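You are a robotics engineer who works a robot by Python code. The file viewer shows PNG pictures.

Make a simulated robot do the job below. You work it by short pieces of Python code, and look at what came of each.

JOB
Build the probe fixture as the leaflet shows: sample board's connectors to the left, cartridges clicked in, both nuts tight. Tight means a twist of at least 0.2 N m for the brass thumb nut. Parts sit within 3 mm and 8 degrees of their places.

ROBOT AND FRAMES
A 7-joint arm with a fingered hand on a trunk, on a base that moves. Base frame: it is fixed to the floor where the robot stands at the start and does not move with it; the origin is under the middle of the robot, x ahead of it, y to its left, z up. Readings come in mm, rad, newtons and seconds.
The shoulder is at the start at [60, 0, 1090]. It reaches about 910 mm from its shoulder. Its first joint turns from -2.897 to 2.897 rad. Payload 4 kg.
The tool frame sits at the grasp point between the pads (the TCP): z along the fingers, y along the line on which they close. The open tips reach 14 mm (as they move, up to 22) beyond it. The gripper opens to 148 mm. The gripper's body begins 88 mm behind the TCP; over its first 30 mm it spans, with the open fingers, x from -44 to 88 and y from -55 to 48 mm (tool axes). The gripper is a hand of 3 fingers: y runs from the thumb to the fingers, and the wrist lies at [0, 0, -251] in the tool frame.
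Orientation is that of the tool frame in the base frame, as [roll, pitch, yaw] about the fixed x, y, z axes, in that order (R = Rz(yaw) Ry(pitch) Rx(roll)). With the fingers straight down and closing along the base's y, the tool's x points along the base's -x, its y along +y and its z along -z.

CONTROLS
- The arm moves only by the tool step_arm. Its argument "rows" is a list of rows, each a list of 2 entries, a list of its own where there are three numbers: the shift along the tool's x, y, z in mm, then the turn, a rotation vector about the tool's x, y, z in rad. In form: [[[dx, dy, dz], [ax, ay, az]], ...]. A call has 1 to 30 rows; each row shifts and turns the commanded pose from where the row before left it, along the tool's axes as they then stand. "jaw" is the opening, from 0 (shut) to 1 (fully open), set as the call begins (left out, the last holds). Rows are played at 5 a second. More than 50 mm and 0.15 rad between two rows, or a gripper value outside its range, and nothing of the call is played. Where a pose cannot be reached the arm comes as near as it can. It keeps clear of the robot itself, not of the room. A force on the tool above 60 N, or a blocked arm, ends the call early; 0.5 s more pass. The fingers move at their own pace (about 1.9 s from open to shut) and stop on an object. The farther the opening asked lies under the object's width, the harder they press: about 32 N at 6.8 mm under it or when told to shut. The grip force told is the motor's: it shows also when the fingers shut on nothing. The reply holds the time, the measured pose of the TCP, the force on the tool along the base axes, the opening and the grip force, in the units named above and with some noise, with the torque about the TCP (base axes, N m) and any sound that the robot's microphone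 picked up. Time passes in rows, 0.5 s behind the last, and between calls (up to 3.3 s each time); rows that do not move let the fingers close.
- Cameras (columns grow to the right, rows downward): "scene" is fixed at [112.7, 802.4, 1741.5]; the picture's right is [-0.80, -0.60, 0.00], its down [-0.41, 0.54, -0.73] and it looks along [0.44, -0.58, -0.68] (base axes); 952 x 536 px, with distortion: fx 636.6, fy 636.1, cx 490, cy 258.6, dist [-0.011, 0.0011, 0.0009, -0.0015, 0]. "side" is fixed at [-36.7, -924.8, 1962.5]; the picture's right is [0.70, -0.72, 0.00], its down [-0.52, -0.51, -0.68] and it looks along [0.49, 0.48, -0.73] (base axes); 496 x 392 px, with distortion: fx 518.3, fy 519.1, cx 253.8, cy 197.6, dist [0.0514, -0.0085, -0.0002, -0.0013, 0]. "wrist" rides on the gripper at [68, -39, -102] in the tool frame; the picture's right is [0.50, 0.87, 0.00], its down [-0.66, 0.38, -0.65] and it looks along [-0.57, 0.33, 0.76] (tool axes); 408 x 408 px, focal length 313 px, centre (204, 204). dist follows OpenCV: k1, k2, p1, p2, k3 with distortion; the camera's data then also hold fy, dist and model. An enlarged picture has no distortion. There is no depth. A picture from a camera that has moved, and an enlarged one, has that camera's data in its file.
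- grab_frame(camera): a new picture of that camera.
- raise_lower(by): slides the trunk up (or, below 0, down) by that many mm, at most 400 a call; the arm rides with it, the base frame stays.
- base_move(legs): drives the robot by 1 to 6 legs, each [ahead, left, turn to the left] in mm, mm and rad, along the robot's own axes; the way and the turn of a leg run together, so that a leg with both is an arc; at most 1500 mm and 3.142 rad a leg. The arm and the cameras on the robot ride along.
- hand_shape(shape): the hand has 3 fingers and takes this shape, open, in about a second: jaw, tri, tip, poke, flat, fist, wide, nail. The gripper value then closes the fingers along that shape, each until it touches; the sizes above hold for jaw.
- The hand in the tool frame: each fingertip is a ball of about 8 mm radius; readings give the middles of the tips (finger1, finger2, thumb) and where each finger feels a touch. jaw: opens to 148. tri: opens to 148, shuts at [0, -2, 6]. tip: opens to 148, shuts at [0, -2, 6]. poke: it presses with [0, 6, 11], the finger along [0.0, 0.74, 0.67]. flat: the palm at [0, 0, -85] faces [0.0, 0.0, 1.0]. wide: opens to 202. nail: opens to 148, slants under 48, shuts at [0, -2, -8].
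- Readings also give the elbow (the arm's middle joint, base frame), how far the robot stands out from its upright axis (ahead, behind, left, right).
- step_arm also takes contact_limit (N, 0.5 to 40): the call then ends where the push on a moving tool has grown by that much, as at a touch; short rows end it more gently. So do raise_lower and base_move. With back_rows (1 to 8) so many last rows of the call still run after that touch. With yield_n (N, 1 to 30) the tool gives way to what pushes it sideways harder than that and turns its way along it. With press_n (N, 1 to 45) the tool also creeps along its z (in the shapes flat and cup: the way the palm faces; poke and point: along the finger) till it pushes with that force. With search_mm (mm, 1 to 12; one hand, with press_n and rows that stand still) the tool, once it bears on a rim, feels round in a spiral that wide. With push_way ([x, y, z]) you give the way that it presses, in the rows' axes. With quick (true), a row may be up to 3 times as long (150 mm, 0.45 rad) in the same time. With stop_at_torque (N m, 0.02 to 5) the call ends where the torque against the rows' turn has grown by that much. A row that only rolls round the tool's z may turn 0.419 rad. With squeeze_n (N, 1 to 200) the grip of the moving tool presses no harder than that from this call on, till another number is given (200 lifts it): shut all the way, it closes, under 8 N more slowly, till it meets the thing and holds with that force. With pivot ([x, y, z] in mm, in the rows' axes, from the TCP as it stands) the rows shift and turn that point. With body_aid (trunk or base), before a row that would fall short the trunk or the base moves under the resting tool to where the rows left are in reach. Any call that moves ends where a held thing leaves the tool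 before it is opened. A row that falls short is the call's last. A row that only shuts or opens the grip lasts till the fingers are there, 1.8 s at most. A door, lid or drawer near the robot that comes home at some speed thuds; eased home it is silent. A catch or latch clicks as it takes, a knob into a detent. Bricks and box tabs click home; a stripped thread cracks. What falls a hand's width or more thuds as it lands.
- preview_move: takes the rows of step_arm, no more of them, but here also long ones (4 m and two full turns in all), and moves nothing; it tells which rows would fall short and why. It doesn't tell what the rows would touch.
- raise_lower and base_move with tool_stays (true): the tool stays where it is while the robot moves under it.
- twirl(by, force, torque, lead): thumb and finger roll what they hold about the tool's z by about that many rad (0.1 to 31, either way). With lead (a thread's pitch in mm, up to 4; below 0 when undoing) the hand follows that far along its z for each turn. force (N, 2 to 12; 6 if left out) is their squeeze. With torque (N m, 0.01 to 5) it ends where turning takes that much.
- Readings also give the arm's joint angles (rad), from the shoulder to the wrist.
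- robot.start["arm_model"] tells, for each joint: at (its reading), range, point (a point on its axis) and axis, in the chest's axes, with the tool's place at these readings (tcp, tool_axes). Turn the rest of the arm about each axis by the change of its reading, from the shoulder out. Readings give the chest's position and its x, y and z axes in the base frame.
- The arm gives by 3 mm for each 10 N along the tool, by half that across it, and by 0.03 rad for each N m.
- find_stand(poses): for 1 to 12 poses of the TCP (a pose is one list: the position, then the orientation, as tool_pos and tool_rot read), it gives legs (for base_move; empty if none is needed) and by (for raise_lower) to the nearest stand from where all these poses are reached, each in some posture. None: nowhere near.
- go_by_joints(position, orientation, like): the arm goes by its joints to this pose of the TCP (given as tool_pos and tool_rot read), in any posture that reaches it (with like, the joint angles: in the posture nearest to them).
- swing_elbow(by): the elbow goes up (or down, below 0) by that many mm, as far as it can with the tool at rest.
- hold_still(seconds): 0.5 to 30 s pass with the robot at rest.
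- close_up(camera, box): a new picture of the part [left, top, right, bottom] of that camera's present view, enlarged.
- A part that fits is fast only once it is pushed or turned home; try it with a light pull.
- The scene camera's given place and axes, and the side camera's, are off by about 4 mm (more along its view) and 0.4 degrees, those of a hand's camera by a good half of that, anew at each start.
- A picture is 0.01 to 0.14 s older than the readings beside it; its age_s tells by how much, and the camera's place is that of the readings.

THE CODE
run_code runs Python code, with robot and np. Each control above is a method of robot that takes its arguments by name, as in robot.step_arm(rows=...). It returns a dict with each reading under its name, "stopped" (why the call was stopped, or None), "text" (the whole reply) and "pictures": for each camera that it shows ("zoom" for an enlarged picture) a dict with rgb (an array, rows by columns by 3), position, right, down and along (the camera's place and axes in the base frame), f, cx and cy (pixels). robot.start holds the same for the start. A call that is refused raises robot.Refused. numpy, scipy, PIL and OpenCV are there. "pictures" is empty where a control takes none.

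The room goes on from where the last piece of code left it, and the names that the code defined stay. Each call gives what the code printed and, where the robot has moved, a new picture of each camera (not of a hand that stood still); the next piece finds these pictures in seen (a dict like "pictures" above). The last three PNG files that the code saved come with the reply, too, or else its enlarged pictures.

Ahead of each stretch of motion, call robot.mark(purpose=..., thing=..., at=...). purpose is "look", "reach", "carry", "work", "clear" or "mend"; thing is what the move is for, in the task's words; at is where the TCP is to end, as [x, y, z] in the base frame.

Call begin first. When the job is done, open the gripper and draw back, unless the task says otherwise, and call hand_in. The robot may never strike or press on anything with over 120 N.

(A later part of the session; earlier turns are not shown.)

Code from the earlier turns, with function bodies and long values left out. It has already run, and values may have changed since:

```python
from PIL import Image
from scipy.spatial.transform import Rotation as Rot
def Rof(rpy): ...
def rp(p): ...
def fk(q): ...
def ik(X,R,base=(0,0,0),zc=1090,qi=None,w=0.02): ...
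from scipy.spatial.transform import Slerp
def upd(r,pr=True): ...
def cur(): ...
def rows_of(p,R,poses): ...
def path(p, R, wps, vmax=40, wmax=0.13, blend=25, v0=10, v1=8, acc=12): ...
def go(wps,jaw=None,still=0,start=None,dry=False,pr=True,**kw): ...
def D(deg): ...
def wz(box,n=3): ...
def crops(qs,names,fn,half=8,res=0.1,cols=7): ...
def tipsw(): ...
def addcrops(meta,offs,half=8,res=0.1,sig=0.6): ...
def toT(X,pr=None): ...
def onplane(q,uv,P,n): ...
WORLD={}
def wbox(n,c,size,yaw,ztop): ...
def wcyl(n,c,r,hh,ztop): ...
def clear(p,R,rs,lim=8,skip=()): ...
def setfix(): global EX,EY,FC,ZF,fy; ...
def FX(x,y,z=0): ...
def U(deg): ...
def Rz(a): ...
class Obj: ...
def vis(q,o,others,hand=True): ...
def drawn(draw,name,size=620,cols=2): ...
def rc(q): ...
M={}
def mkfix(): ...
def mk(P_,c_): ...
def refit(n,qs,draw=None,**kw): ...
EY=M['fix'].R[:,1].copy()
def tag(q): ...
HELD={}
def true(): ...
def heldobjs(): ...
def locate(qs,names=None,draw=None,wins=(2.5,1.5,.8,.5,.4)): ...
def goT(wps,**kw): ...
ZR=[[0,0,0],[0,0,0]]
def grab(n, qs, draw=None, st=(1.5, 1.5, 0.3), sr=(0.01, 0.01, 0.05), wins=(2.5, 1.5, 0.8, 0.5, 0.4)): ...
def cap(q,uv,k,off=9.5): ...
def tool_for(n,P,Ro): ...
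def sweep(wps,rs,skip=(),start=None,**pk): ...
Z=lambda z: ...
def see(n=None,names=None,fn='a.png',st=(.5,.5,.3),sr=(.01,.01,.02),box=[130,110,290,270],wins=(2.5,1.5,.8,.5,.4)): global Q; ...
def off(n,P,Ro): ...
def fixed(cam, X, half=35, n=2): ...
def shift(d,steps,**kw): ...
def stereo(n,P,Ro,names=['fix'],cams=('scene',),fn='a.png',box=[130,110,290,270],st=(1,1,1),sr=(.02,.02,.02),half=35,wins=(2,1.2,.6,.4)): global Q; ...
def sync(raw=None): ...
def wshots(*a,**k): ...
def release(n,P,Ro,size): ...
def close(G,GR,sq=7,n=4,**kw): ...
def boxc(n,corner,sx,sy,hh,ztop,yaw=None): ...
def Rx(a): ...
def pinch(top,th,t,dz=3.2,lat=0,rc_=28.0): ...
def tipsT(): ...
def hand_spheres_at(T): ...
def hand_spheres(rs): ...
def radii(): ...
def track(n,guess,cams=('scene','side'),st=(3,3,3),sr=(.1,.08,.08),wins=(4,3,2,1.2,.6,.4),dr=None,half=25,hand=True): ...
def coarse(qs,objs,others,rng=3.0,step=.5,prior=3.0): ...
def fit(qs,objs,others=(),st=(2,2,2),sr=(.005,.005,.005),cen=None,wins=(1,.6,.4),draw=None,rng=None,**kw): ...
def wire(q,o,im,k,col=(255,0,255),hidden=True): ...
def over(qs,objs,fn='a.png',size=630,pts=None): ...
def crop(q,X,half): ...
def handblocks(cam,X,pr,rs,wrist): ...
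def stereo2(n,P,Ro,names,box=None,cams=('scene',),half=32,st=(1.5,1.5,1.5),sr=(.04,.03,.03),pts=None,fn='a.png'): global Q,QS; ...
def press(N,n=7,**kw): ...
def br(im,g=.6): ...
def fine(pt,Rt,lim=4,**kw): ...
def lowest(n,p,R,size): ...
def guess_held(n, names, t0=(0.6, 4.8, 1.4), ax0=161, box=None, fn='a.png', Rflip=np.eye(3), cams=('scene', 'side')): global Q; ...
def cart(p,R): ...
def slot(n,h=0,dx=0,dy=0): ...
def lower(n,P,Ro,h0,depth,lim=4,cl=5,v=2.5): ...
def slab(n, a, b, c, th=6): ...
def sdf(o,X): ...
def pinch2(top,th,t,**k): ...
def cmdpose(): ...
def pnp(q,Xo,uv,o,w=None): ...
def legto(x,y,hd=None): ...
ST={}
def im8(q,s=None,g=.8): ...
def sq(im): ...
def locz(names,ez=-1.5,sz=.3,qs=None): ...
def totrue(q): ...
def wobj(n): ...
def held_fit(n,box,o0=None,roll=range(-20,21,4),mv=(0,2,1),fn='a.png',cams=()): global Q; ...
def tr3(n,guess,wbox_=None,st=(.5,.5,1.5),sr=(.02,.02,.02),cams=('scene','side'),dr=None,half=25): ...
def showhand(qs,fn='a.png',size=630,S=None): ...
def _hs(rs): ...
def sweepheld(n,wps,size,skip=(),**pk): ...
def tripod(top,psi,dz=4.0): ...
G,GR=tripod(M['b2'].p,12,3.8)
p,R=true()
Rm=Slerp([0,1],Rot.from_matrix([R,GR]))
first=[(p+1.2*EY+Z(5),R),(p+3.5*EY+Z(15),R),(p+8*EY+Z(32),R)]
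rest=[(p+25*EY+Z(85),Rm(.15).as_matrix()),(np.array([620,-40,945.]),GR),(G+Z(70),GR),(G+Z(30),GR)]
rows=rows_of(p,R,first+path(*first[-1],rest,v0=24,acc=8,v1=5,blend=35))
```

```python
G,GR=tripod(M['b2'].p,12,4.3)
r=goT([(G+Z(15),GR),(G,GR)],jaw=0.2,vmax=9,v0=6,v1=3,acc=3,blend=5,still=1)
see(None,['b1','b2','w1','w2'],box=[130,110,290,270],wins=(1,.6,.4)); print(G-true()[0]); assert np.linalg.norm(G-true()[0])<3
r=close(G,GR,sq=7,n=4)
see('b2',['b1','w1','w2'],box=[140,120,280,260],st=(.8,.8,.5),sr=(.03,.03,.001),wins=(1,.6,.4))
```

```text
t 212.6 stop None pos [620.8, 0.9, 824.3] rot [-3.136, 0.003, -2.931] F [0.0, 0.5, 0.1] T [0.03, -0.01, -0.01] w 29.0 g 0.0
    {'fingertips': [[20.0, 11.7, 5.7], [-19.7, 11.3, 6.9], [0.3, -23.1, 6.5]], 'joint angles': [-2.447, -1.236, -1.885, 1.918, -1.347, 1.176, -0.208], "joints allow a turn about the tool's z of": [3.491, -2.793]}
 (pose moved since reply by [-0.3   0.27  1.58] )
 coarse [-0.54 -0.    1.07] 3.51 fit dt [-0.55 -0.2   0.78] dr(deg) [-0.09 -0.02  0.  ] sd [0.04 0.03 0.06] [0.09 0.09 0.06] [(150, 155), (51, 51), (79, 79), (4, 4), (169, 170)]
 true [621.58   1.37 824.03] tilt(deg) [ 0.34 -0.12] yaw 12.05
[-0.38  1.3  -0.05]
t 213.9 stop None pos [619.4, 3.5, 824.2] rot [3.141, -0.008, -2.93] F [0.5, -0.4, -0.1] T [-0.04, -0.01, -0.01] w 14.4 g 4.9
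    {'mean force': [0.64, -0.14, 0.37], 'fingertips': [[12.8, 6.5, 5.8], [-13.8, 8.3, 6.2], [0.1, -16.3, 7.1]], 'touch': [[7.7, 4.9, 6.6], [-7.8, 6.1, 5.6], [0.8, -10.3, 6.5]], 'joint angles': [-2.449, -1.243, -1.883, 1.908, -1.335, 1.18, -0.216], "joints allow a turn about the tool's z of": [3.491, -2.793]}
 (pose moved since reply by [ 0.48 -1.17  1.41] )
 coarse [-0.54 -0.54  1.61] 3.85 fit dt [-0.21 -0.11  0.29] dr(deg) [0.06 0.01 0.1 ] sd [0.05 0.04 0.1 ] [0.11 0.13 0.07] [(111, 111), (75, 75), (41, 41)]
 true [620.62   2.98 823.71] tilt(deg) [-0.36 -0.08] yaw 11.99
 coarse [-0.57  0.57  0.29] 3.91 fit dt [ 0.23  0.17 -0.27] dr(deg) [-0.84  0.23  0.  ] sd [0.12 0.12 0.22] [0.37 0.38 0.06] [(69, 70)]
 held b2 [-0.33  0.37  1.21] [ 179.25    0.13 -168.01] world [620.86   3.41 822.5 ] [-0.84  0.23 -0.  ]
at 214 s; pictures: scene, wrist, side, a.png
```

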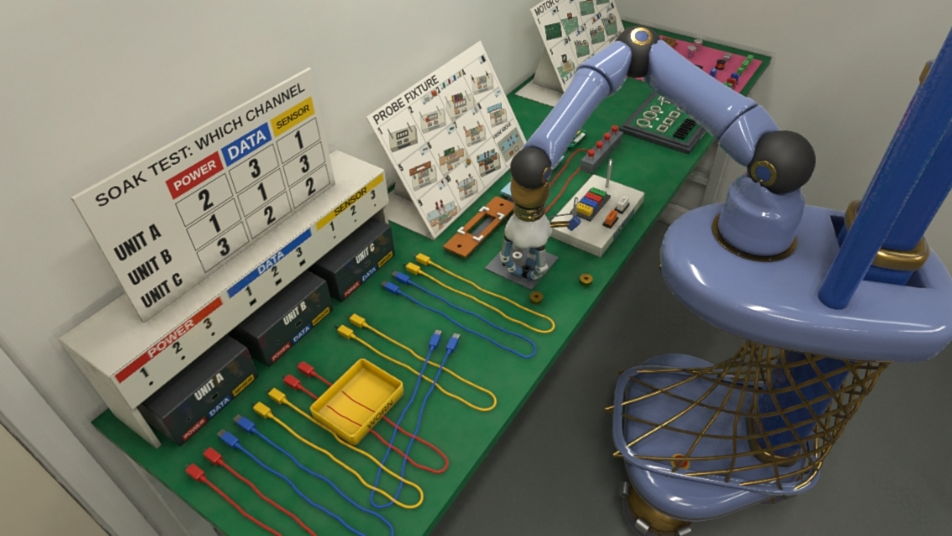

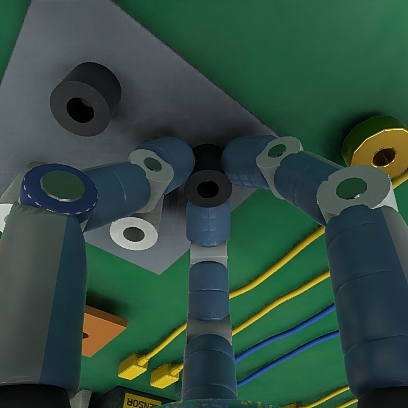

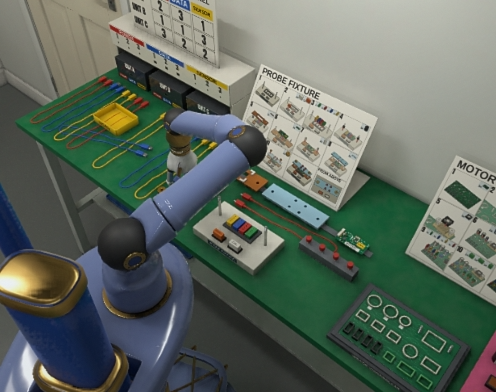

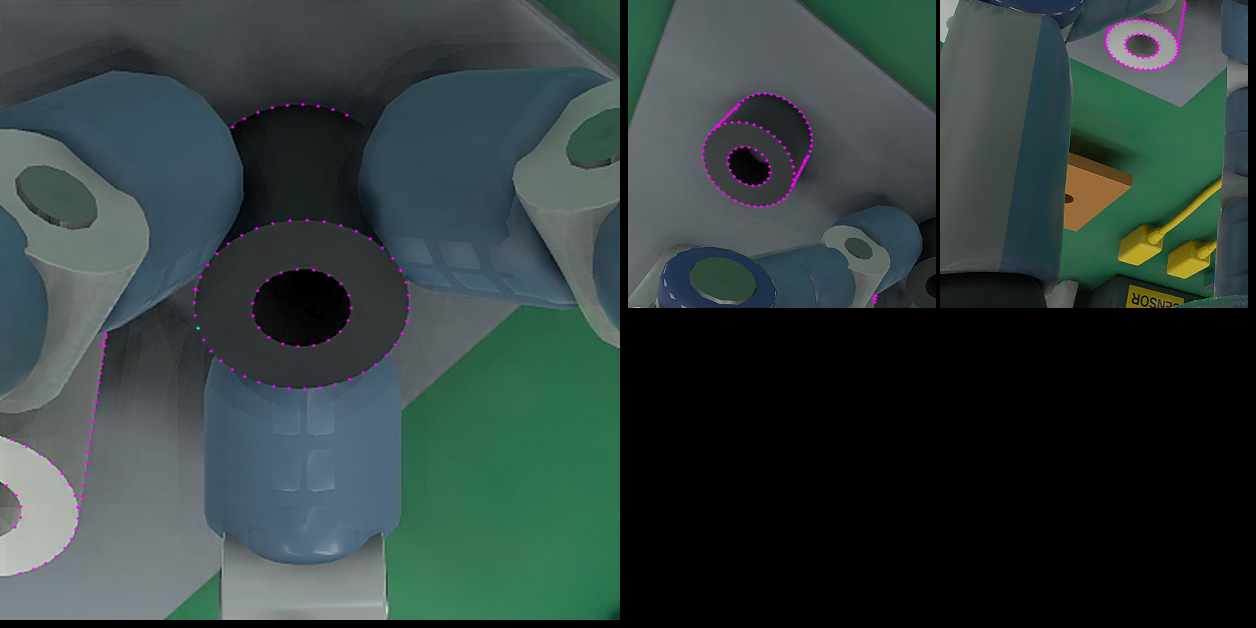

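```python
del WORLD['b2']
def upright(n,psi):
    # object upright, tool near yaw psi
    t,Rr=HELD[n]; Ro=D(psi)@Rr; return Rz(np.arctan2(Ro[1,0],Ro[0,0]))
p,R=true(); Ro=upright('b2',4); pt,Rt=tool_for('b2',FX(0,-85,78+4+20),Ro)
wps=[(p+Z(22),R),(p+[0,-15,70],R),(np.array([620,-90,948.]),Rt),(pt+Z(18),Rt),(pt,Rt)]
print(sweep(wps,tipsT(),blend=25),sweepheld('b2',wps,[20,20,20],blend=25))
rows=goT(wps,dry=True,v0=6,acc=9,v1=3,still=1)
if 'every row is in reach' in robot.preview_move(rows=rows)['text']:
    robot.mark(purpose='carry',thing='black spacer',at=[float(v) for v in tool_for('b2',FX(0,-85,20),Ro)[0]])
    r=goT(wps,v0=6,acc=9,v1=3,still=1)
    BOXC=[140,90,280,230]
    stereo2('b2',FX(0,-85,20),Ro,['fix','yel','blu','red','grn','prog','cal'],box=BOXC,sr=(.02,.02,.001),cams=('scene','side'))
```

```text
{'table': (11.9, 'f2'), 'w2': (9.8, 'th'), 'b1': (11.7, 'th'), 'tray': (9.6, 'f2')} {'table': 6.3, 'tray': 4.0, 'postR': 4.2}
17 every row is in reach
fingertips at the last pose, as now bent (base frame): [[608.0, -327.0, 927.0], [635.0, -324.0, 927.0], [623.0, -349.0, 926.0]]
t 217.4 stop None pos [620.3, -334.0, 932.0] rot [3.125, -0.002, -3.07] F [0.0, 0.7, -0.3] T [0.01, -0.03, 0.01] w 14.3 g 4.9
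    {'fingertips': [[12.8, 6.5, 5.8], [-13.0, 8.3, 5.9], [0.1, -16.3, 7.1]], 'touch': [[8.0, 4.3, 5.6], [-7.9, 5.7, 6.2], [0.9, -9.9, 6.0]], 'joint angles': [-1.367, -1.157, -1.52, 2.15, -1.182, 1.379, -0.843], "joints allow a turn about the tool's z of": [4.538, -2.269]}
 (pose moved since reply by [ 1.27 -0.21 -0.58] )
 coarse [-0.54 -0.54 -0.54] 3.25 fit dt [ 0.66  0.48 -0.01] dr(deg) [-0.32  0.2   0.09] sd [0.16 0.13 0.18] [0.09 0.09 0.04] [(43, 43), (497, 517), (142, 145)]
 true [ 621.44 -334.16  931.96] tilt(deg) [0.2  1.25] yaw 4.09
 coarse [-0.   -0.54 -0.  ] 2.88 fit dt [-0.32  0.19  0.2 ] dr(deg) [ 0.73  0.92 -0.  ] sd [0.06 0.04 0.08] [0.38 0.33 0.06] [(69, 69), (59, 67), (8, 23)]
 held b2 [0.01 0.06 1.01] [ 179.84   -0.88 -168.  ] world [ 621.43 -334.08  930.95] [ 1.11  0.86 -7.89]
 part minus target (fixture axes) [-0.79 -1.11 81.77] rot [1.26 0.62 0.09]
at 217 s; pictures: scene, wrist, side, a.png
```

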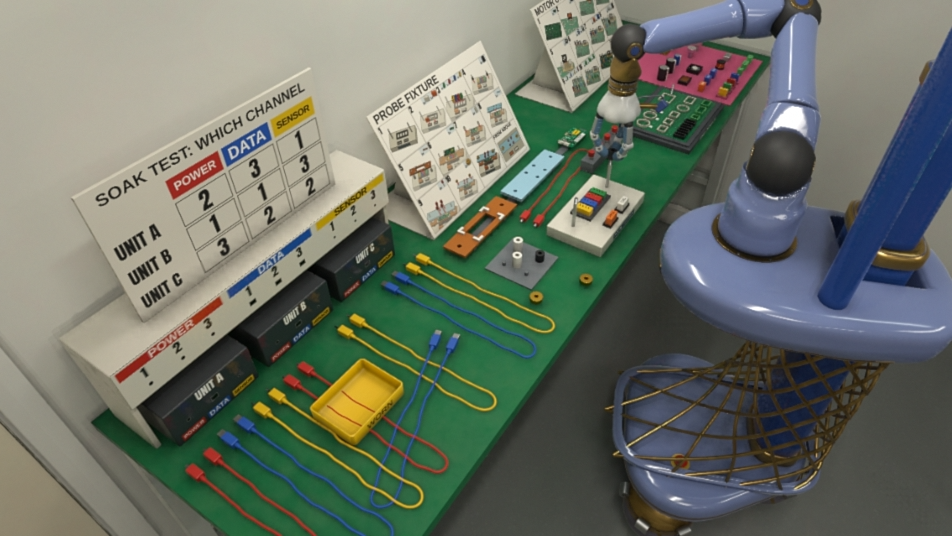

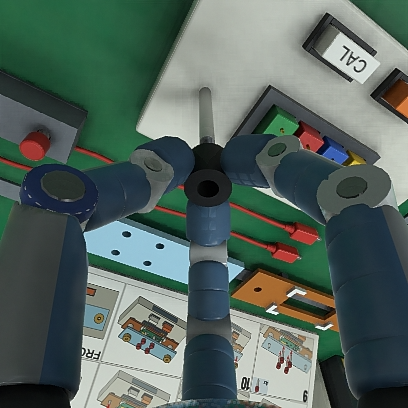

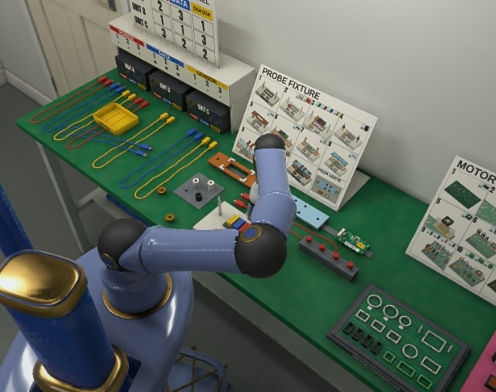

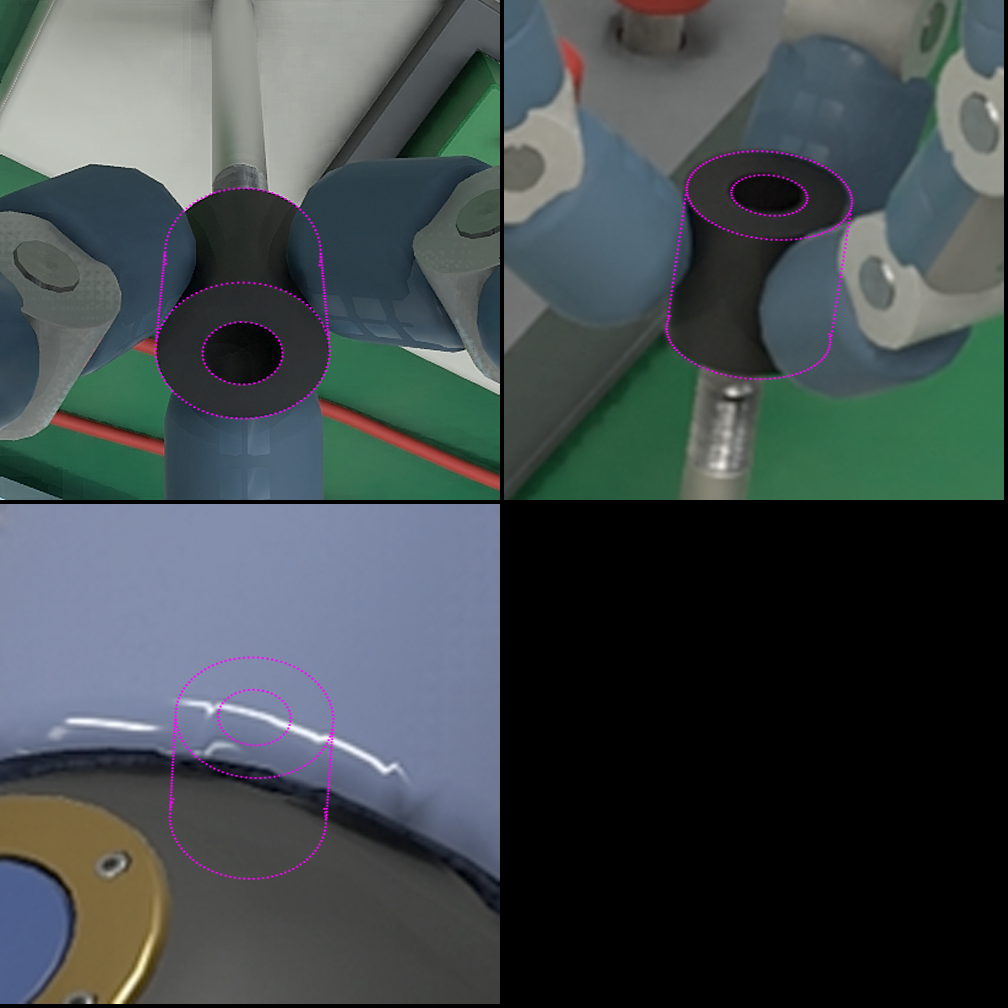

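```python
def slide(n,P,Ro,h0,h1,slow=10,cl=6,lim=4,v=5):
    # centre at height h0 over the seat, then go down to h1
    pt,Rt=tool_for(n,np.array(P)+Z(h0),Ro); p,R=true(); d=pt-p
    assert np.hypot(*d[:2])<lim and abs(d[2])<12 and Rot.from_matrix(Rt@R.T).magnitude()<.1, f'too far {d}'
    poses=[(pt,Rt)]; h=h0
    while h>h1+1e-6:
        s=2.5 if (h0-h<slow or h-h1<5) else v; h=max(h1,h-s); poses.append((pt+Z(h-h0),Rt))
    rows=rows_of(p,R,poses); assert len(rows)<=30
    return upd(robot.step_arm(rows=rows,contact_limit=cl))
HELD['b2']=(HELD['b2'][0],Rof(np.radians([179.7,-.4,-168])))
r=slide('b2',FX(0,-85,20),Ro,80.5,0.6,slow=7.5)
stereo2('b2',FX(0,-85,20),Ro,['fix','yel','blu','red','grn','prog','cal'],box=BOXC,sr=(.02,.02,.001),cams=('scene',))
```

```text
t 221.7 stop None pos [623.1, -331.5, 850.8] rot [3.141, 0.01, -3.07] F [-1.4, -2.1, 1.2] T [0.01, 0.02, 0.0] w 14.5 g 6.4
    {'fingertips': [[13.6, 7.0, 6.4], [-12.7, 7.6, 6.4], [0.1, -16.3, 7.1]], 'touch': [[8.7, 3.8, 6.2], [-8.6, 4.8, 6.4], [1.0, -10.0, 6.3]], 'joint angles': [-1.443, -1.206, -1.759, 2.199, -1.377, 1.206, -0.763], "joints allow a turn about the tool's z of": [4.189, -2.269]}
 (pose moved since reply by [ 0.76 -0.33  0.59] )
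 coarse [ 0.54 -0.    1.07] 3.18 fit dt [ 0.29  0.32 -0.33] dr(deg) [ 0.11 -0.09  0.08] sd [0.07 0.06 0.08] [0.05 0.08 0.06] [(6, 6), (80, 81), (25, 25), (162, 188), (66, 67)]
 true [ 623.03 -332.15  850.66] tilt(deg) [0.48 0.08] yaw 4.0
 coarse [-0.54 -0.54 -0.  ] 3.45 fit dt [0.06 0.1  0.02] dr(deg) [-0.02  0.2   0.  ] sd [0.07 0.05 0.1 ] [0.38 0.33 0.06] [(45, 47), (50, 53)]
 held b2 [ 0.51 -0.34  0.98] [ 179.65   -0.59 -168.  ] world [ 622.55 -332.52  849.67] [-0.21  0.13 -8.  ]
 part minus target (fixture axes) [0.43 0.37 0.48] rot [-0.18  0.17 -0.01]
at 222 s; pictures: scene, wrist, side, a.png
```

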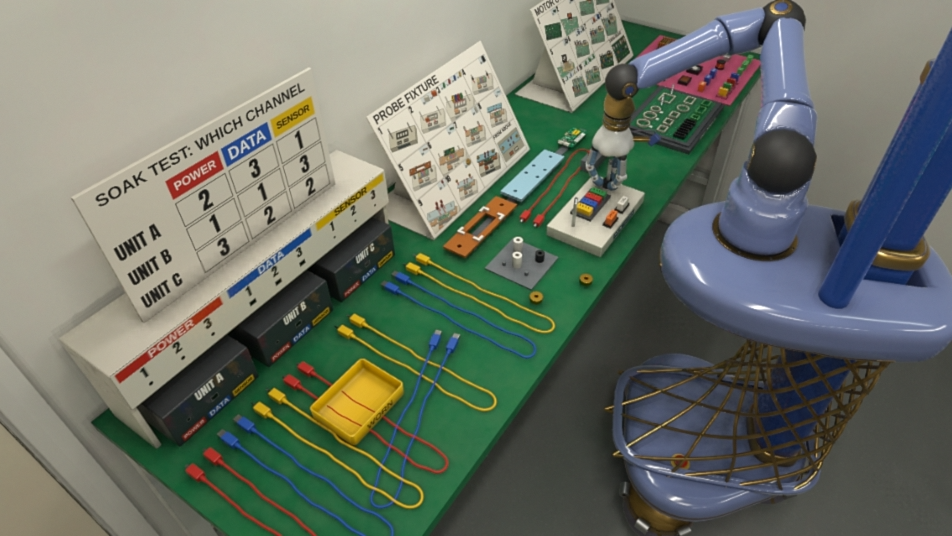

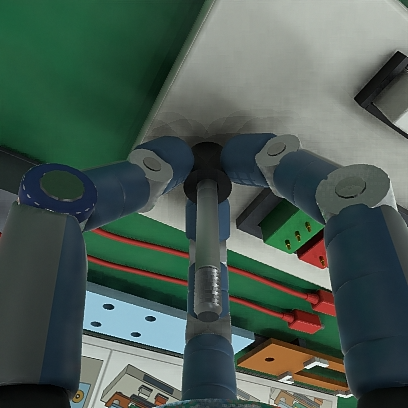

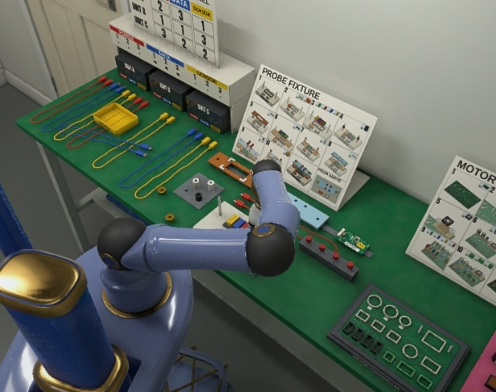

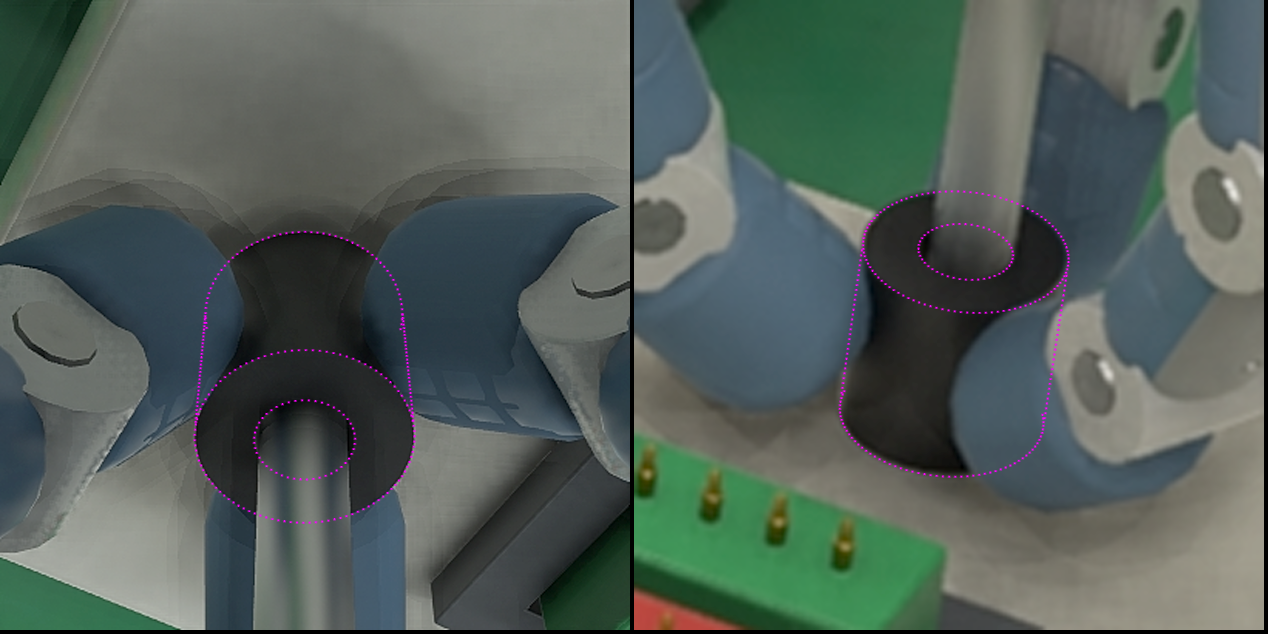

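```python
def letgo(jaw,n=2):
    return upd(robot.step_arm(rows=[ZR]*n,jaw=jaw))
p,R=true(); robot.mark(purpose='clear',thing='black spacer',at=[float(v) for v in p+Z(85)])
r=letgo(0.2,1)
M['b2']=M['b2'].moved(FX(0,-85,20),np.eye(3)); HELD.pop('b2'); wcyl('b2',M['b2'].p,10,20,M['b2'].p[2])
G,GR=tripod(M['b1'].p,62,4.3); ax=FX(0,-85,0)
wps=[(np.array([ax[0],ax[1],948.]),D(4)),(np.array([624,-75,945.]),GR),(G+Z(55),GR),(G,GR)]
print(sweep(wps,[22.8]*3,skip=('b1',),blend=20)); rows=goT(wps,dry=True,v0=8,acc=10,v1=3,blend=20,still=1)
```

```text
t 223.0 stop None pos [623.3, -331.1, 850.6] rot [3.139, 0.01, -3.07] F [0.5, -0.1, -0.2] T [-0.03, -0.02, 0.01] w 27.6 g 0.0
    {'mean force': [-0.35, -0.7, 0.17], 'fingertips': [[19.8, 11.0, 5.8], [-19.2, 11.6, 6.7], [0.2, -22.9, 6.2]], 'joint angles': [-1.443, -1.206, -1.759, 2.199, -1.377, 1.204, -0.763], "joints allow a turn about the tool's z of": [4.189, -2.269]}
{'base': (9.7, 'f1'), 'postR': (9.9, 'th'), 'b2': (4.0, 'th'), 'w2': (10.7, 'f2'), 'tray': (4.8, 'f1'), 'table': (7.1, 'f1'), 'w1': (11.3, 'th')}
19 every row is in reach
fingertips at the last pose, as now bent (base frame): [[606.0, -66.0, 818.0], [625.0, -30.0, 817.0], [646.0, -64.0, 818.0]]
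at 223 s; pictures: scene, wrist, side
```

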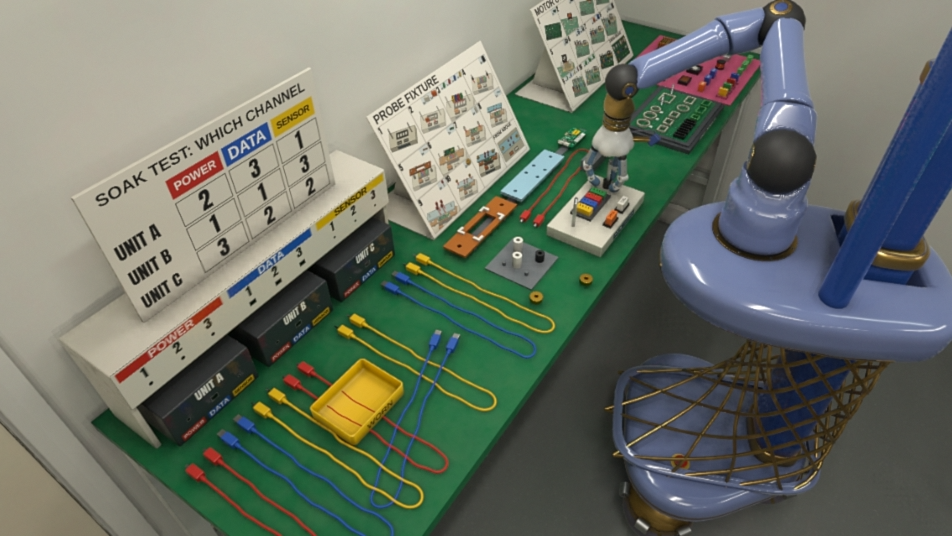

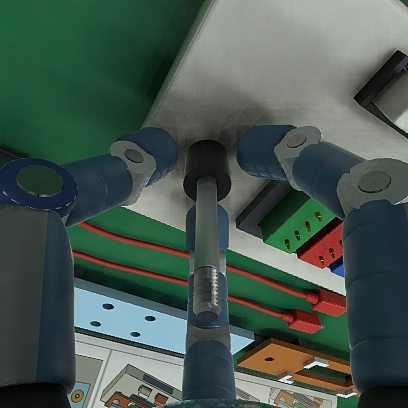

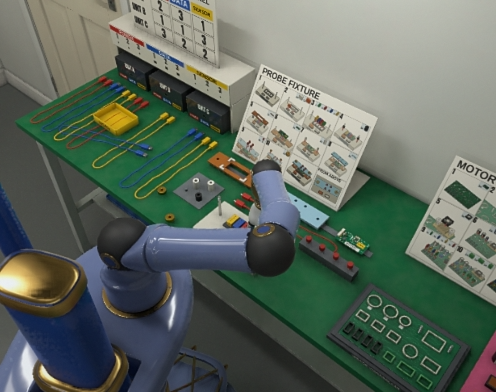

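```python
def poses_of(rows,start=None):
    p,R=start or true(); out=[]
    for d,a in rows:
        n=int(max(1,np.linalg.norm(d)/4,np.linalg.norm(a)/.02))
        for k in range(1,n+1): out.append((p+R@np.array(d)*k/n,R@Rot.from_rotvec(np.array(a)*k/n).as_matrix()))
        p,R=out[-1]
    return out
def check(rows,rs=None,skip=(),held=None,lim=12,start=None):
    rs=tipsT() if rs is None else rs; o={}; oh={}
    if held:
        n,size=held[:2]; t,Rr=HELD[n]; g=np.array([[a*size[0]/2,b*size[1]/2,-c*size[2]] for a in np.linspace(-1,1,max(3,int(size[0]/4))) for b in np.linspace(-1,1,max(3,int(size[1]/4))) for c in(0,1)])
    for q,Rq in poses_of(rows,start):
        for k,v in clear(q,Rq,rs,lim,skip).items():
            if k not in o or v[0]<o[k][0]: o[k]=v
        if held:
            X=q+(t+g@Rr.T)@Rq.T
            for k,ob in WORLD.items():
                if k in skip or k==n: continue
                d=sdf(ob,X).min()
                if d<lim and d<oh.get(k,99): oh[k]=round(float(d),1)
    tx=robot.preview_move(rows=rows[:30])['text']; ok='every row is in reach' in tx
    print(len(rows),'rows; hand',o,'held',oh,'' if ok else tx); return ok,min([v[0] for v in o.values()]+[99])
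def mkrows(wps,still=1,start=None,**pk):
    p,R=start or true(); return rows_of(p,R,path(p,R,wps,**pk))+[ZR]*still
def play(rows,**kw):
    while rows:
        r=upd(robot.step_arm(rows=rows[:30],**kw)); rows=rows[30:]
        if r['stopped']: break
    return r
def mark(pu,th,at): robot.mark(purpose=pu,thing=th,at=[float(v) for v in at])
rows=mkrows(wps,v0=8,acc=10,v1=3,blend=20); ok,c=check(rows,skip=('b1',)); assert ok and c>3
mark('reach','black spacer',G); r=play(rows)
see(None,['b1','w1','w2'],box=[130,110,290,270],wins=(1,.6,.4)); print(G-true()[0]); assert np.linalg.norm(G-true()[0])<3.5
r=close(G,GR,sq=7,n=4)
see('b1',['w1','w2','fix','prog','yel'],box=[140,120,280,260],st=(.8,.8,.5),sr=(.03,.03,.001),wins=(1,.6,.4))
```

```text
19 rows; hand {'base': (10.7, 'f2'), 'postR': (10.1, 'th'), 'b2': (4.2, 'th'), 'w2': (11.0, 'f2'), 'tray': (3.8, 'f2'), 'table': (6.1, 'f2'), 'w1': (11.4, 'th')} held {} 
t 227.0 stop None pos [625.4, -50.8, 823.2] rot [-3.14, -0.006, -2.062] F [-0.1, 0.5, -0.6] T [-0.01, -0.02, 0.03] w 27.6 g 0.0
    {'fingertips': [[19.8, 11.0, 5.8], [-19.2, 11.6, 6.7], [0.2, -22.9, 6.2]], 'joint angles': [-2.304, -1.196, -1.901, 2.009, -1.342, 1.134, -1.143], "joints allow a turn about the tool's z of": [4.538, -1.745]}
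 (pose moved since reply by [ 0.46 -1.19  0.66] )
 coarse [-0.54 -0.54 -0.  ] 3.17 fit dt [ 0.08  0.14 -0.13] dr(deg) [ 0.11 -0.12 -0.12] sd [0.03 0.09 0.13] [0.1  0.1  0.06] [(35, 38), (55, 55), (120, 121), (175, 175)]
 true [626.31 -51.6  823.98] tilt(deg) [-0.2  -0.36] yaw 61.88
[-1.66 -0.63  0.03]
t 228.2 stop None pos [624.4, -52.8, 823.6] rot [-3.138, -0.003, -2.063] F [0.2, 1.7, 0.8] T [-0.01, -0.01, 0.01] w 16.1 g 4.3
    {'mean force': [0.52, 0.52, 0.26], 'fingertips': [[13.2, 7.5, 4.7], [-13.2, 6.5, 6.4], [0.7, -15.2, 6.0]], 'touch': [[8.5, 3.7, 6.1], [-7.7, 4.6, 5.7], [1.2, -10.0, 6.1]], 'joint angles': [-2.299, -1.192, -1.899, 2.018, -1.344, 1.131, -1.14], "joints allow a turn about the tool's z of": [4.538, -1.92]}
 (pose moved since reply by [-1.1  -1.07  0.96] )
 coarse [-1.07 -1.07  0.54] 3.23 fit dt [-0.07 -0.    0.38] dr(deg) [-0.05  0.07 -0.  ] sd [0.16 0.27 0.22] [0.17 0.14 0.2 ] [(8, 9), (117, 119), (28, 29)]
 true [624.43 -52.8  823.65] tilt(deg) [-0.03 -0.13] yaw 61.94
 coarse [-0.57 -0.29  0.29] 3.55 fit dt [-0.21 -0.3   0.26] dr(deg) [ 0.77 -2.02 -0.  ] sd [0.04 0.18 0.24] [0.26 0.51 0.06] [(67, 67)]
 held b1 [0.28 0.49 0.59] [-179.09    2.05 -118.04] world [623.87 -52.81 823.06] [ 0.78 -2.02 -0.01]
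at 228 s; pictures: scene, wrist, side, a.png
```

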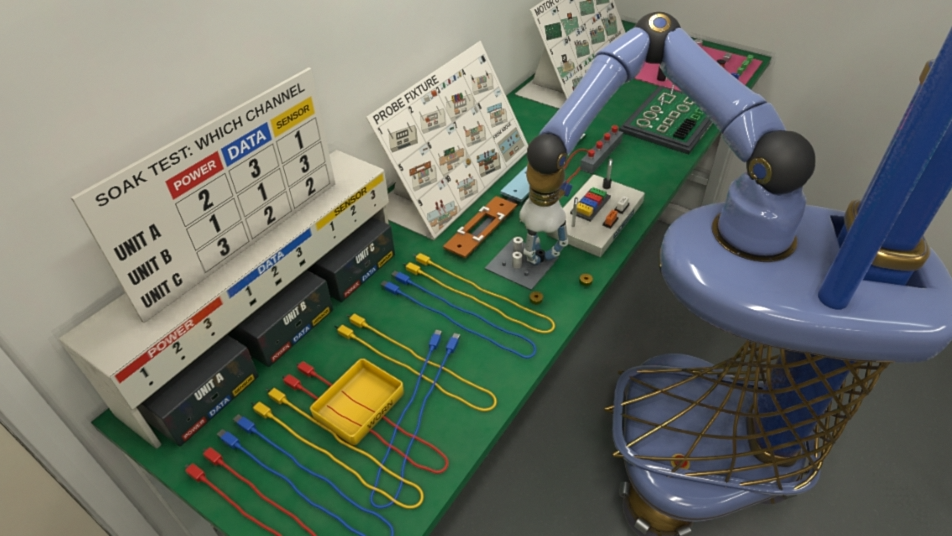

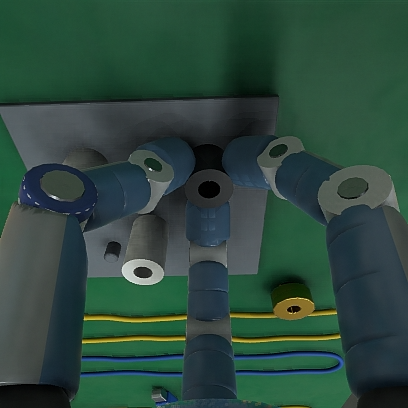

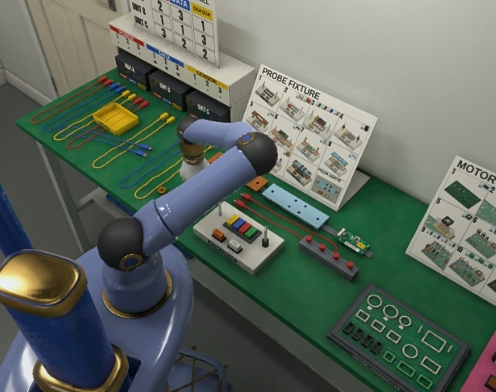

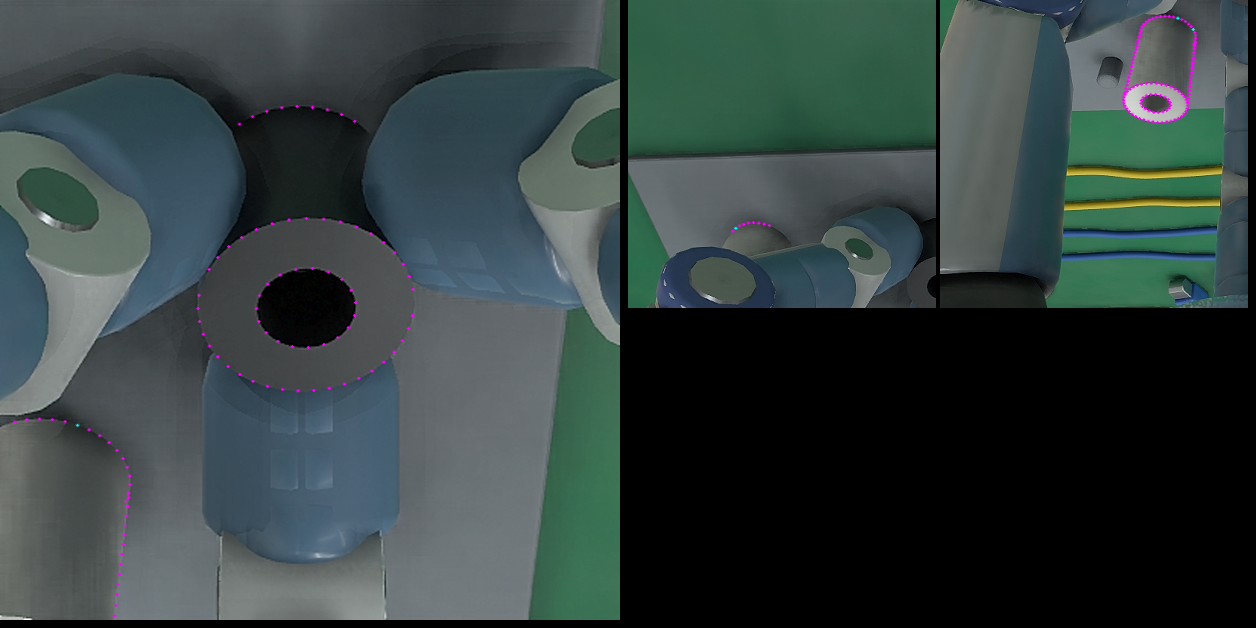

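```python
del WORLD['b1']
HELD['b1']=(HELD['b1'][0],Rof(np.radians([-179.5,1.2,-118.04])))
p,R=true(); Ro=upright('b1',63); pt,Rt=tool_for('b1',FX(0,85,78+4+20),Ro)
wps=[(p+Z(25),R),(p+[-2,-20,105],R),(pt+[2,22,18],Rt),(pt+Z(12),Rt),(pt,Rt)]
rows=mkrows(wps,v0=6,acc=7,v1=3,blend=30); ok,c=check(rows,held=('b1',[20,20,20])); assert ok and c>3
mark('carry','black spacer',tool_for('b1',FX(0,85,20),Ro)[0]); r=play(rows)
FIXN=['fix','yel','blu','red','grn','prog','cal']
stereo2('b1',FX(0,85,20),Ro,FIXN+['w1','w2'],box=BOXC,sr=(.02,.02,.001),cams=('scene',))
```

```text
12 rows; hand {'table': (11.5, 'f2'), 'w2': (11.4, 'f2'), 'tray': (9.2, 'f2'), 'postL': (11.6, 'f2')} held {'table': 8.6, 'tray': 6.3, 'postL': 4.2} 
t 230.7 stop None pos [609.8, -163.1, 932.6] rot [3.125, -0.013, -2.038] F [-0.1, -0.7, 0.3] T [-0.01, 0.0, -0.01] w 14.3 g 5.1
    {'fingertips': [[14.5, 6.4, 5.3], [-13.2, 6.5, 6.4], [-1.0, -16.1, 6.1]], 'touch': [[9.0, 4.0, 4.7], [-7.5, 5.1, 6.0], [1.5, -9.6, 6.0]], 'joint angles': [-1.841, -1.045, -1.578, 2.162, -1.107, 1.292, -1.433], "joints allow a turn about the tool's z of": [5.061, -1.571]}
 (pose moved since reply by [ 1.22 -0.17 -0.07] )
 coarse [-0.   -0.54 -0.  ] 3.35 fit dt [0.12 0.31 1.  ] dr(deg) [-0.37  0.11 -0.08] sd [0.08 0.08 0.15] [0.06 0.05 0.02] [(121, 121), (173, 174), (155, 155), (102, 105)]
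 true [ 610.9  -163.03  931.53] tilt(deg) [-1.25  0.23] yaw 63.21
 coarse [ 0.54 -1.07  1.07] 3.43 fit dt [-0.16  0.01 -0.18] dr(deg) [ 0.28 -0.01 -0.  ] sd [0.04 0.05 0.07] [0.26 0.38 0.06] [(71, 72), (67, 72)]
 held b1 [ 1.07 -0.31 -0.31] [-179.22    1.22 -118.04] world [ 610.7  -164.12  931.84] [1.03 0.03 1.25]
 part minus target (fixture axes) [-0.87 -0.82 82.66] rot [ 1.04 -0.01  0.21]
at 231 s; pictures: scene, wrist, side, a.png
```

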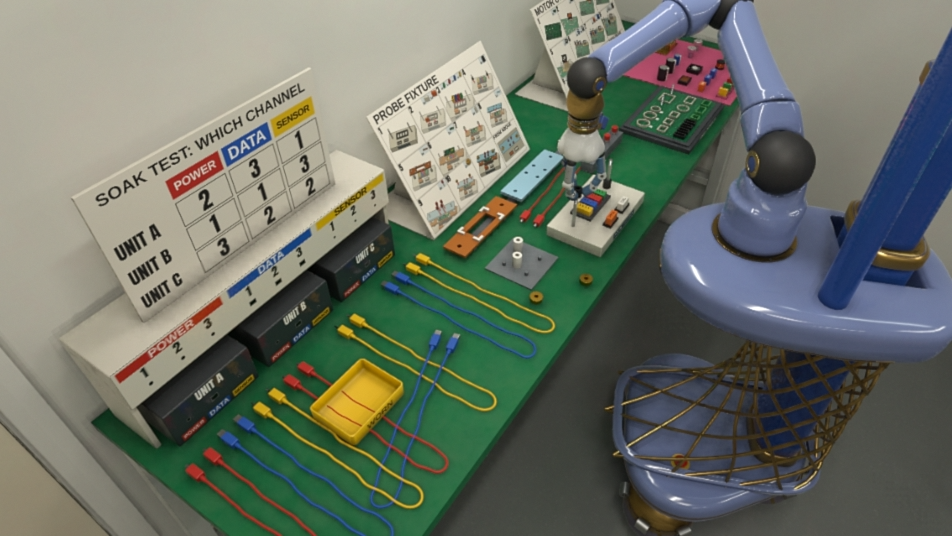

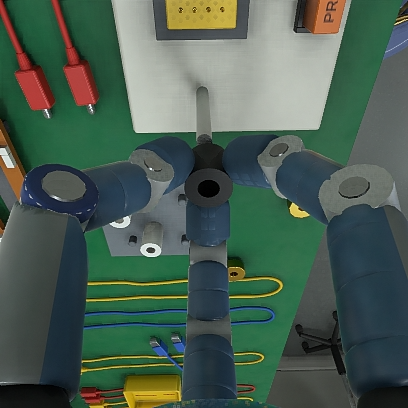

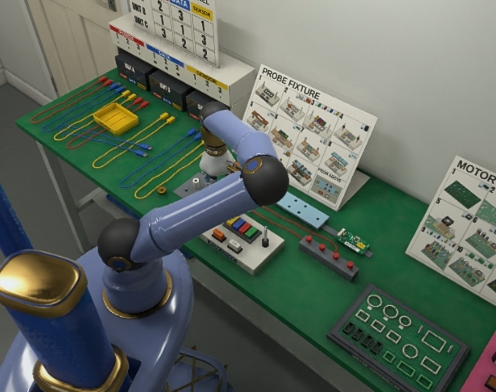

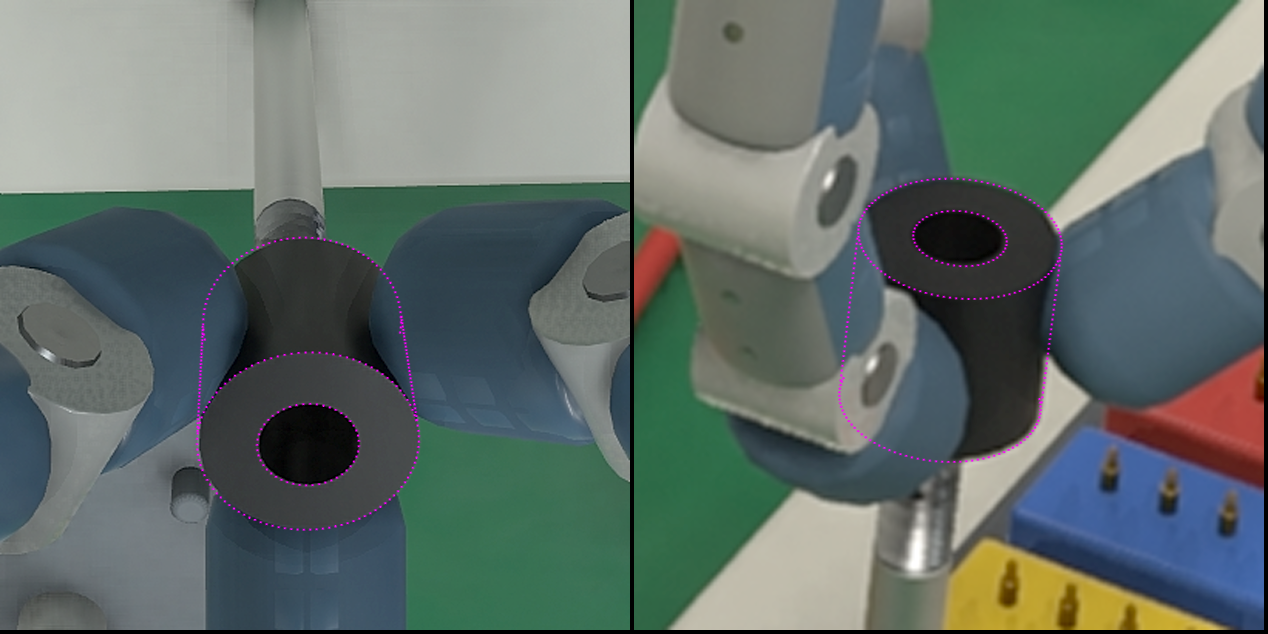

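```python
r=slide('b1',FX(-.3,85-.3,20),Ro,80.5,0.6,slow=7.5)
stereo2('b1',FX(0,85,20),Ro,FIXN,box=BOXC,sr=(.02,.02,.001),cams=('scene',))
```

```text
t 235.0 stop None pos [613.1, -164.2, 848.7] rot [3.134, -0.028, -2.046] F [-0.2, 3.4, 1.3] T [0.05, 0.0, 0.0] w 14.2 g 6.8
    {'fingertips': [[13.2, 7.7, 5.4], [-13.4, 8.1, 6.5], [-0.5, -14.4, 5.5]], 'touch': [[9.0, 5.4, 4.6], [-7.2, 5.5, 5.7], [0.9, -9.4, 6.0]], 'joint angles': [-1.937, -1.131, -1.805, 2.196, -1.309, 1.162, -1.337], "joints allow a turn about the tool's z of": [4.887, -1.571]}
 (pose moved since reply by [-1.37 -0.15 -0.09] )
 coarse [-1.61 -0.54 -0.54] 3.46 fit dt [ 0.22  0.25 -0.28] dr(deg) [-0.29 -0.13 -0.09] sd [0.03 0.02 0.07] [0.09 0.06 0.04] [(108, 108), (181, 194), (38, 38), (63, 63)]
 true [ 613.12 -164.07  849.42] tilt(deg) [-1.27 -0.8 ] yaw 62.82
 coarse [-1.07  1.07 -0.  ] 3.03 fit dt [-0.23  0.19 -0.16] dr(deg) [ 0.22 -0.52  0.  ] sd [0.04 0.08 0.11] [0.27 0.41 0.06] [(52, 53), (43, 51)]
 held b1 [ 0.54  1.43 -0.15] [-179.      1.74 -118.03] world [ 611.61 -163.89  849.6 ] [ 0.21 -0.46  0.88]
 part minus target (fixture axes) [ 0.04 -0.64  0.41] rot [ 0.19 -0.47 -0.16]
at 235 s; pictures: scene, wrist, side, a.png
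```

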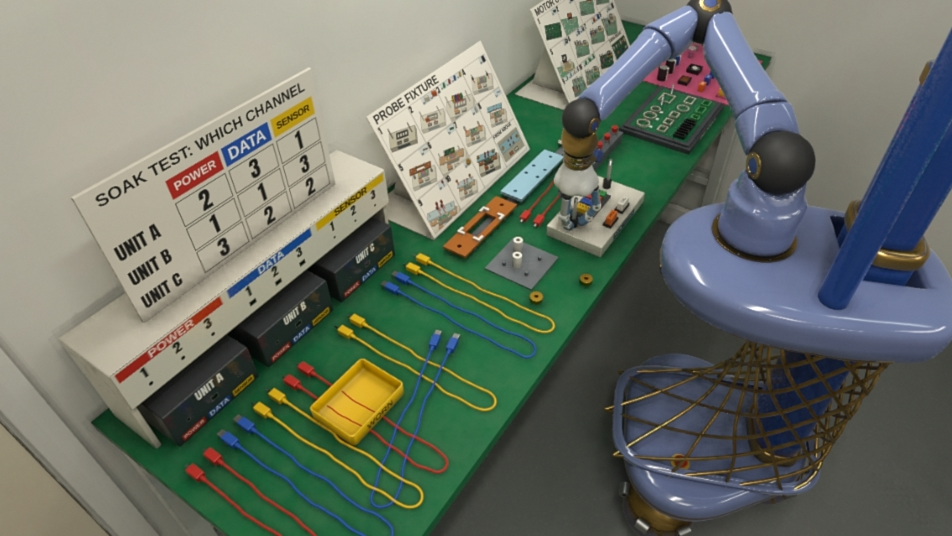

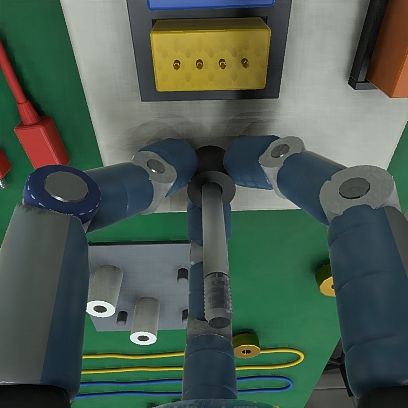

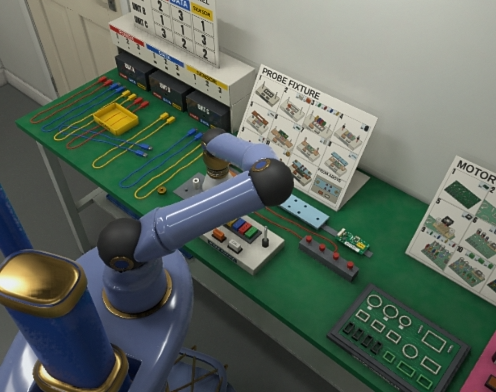

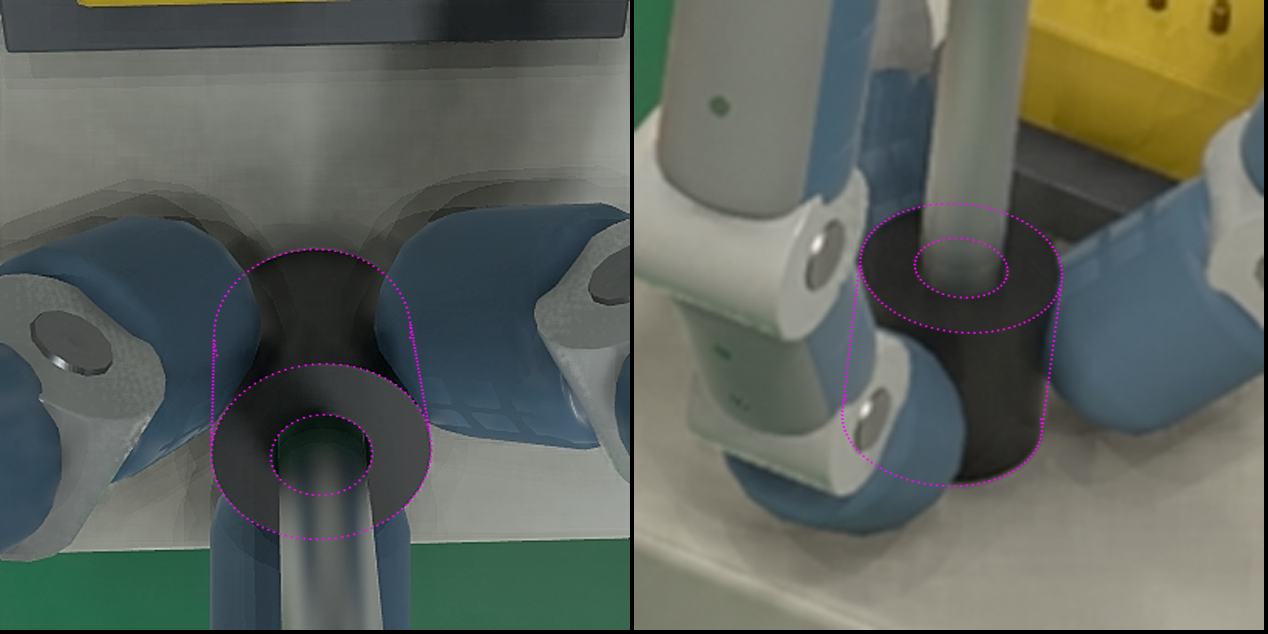

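```python
p,R=true(); mark('clear','black spacer',p+Z(85))
r=letgo(0.2,1)
M['b1']=M['b1'].moved(FX(0,85,20),np.eye(3)); HELD.pop('b1'); wcyl('b1',M['b1'].p,10,20,M['b1'].p[2])
o=M['op']; print(o.p,rp(o.R),o.boxes,o.circ)
Image.fromarray(im8(ST['op'][0],700,.6)).save('a.png'); Image.fromarray(im8(ST['op'][1],900,.6)).save('b.png')
```

```text
t 236.2 stop None pos [612.5, -164.4, 848.2] rot [3.136, -0.027, -2.047] F [0.5, 0.4, 0.4] T [-0.01, 0.01, 0.02] w 29.5 g 0.0
    {'mean force': [-0.78, 1.41, 0.36], 'fingertips': [[19.6, 11.8, 6.1], [-19.9, 11.6, 5.9], [-0.3, -21.8, 5.6]], 'joint angles': [-1.937, -1.131, -1.806, 2.194, -1.309, 1.164, -1.339], "joints allow a turn about the tool's z of": [4.887, -1.571]}
[785.2  -57.16 816.5 ] [-0.    0.    0.06] [(array([ 0.,  0., -3.]), array([ 29., 105.,   3.])), (array([-26.3, -40. ,   2.5]), array([2.75, 6.  , 2.5 ])), (array([-20.5, -49. ,   2.5]), array([8.5, 3. , 2.5])), (array([-26.3,  40. ,   2.5]), array([2.75, 6.  , 2.5 ])), (array([-20.5,  49. ,   2.5]), array([8.5, 3. , 2.5])), (array([ 26.3, -40. ,   2.5]), array([2.75, 6.  , 2.5 ])), (array([ 20.5, -49. ,   2.5]), array([8.5, 3. , 2.5])), (array([26.3, 40. ,  2.5]), array([2.75, 6.  , 2.5 ])), (array([20.5, 49. ,  2.5]), array([8.5, 3. , 2.5]))] [(array([ 0., 85.,  0.]), 4.8), (array([  0., -85.,   0.]), 4.8)]
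at 236 s; pictures: scene, wrist, side, a.png, b.png
```

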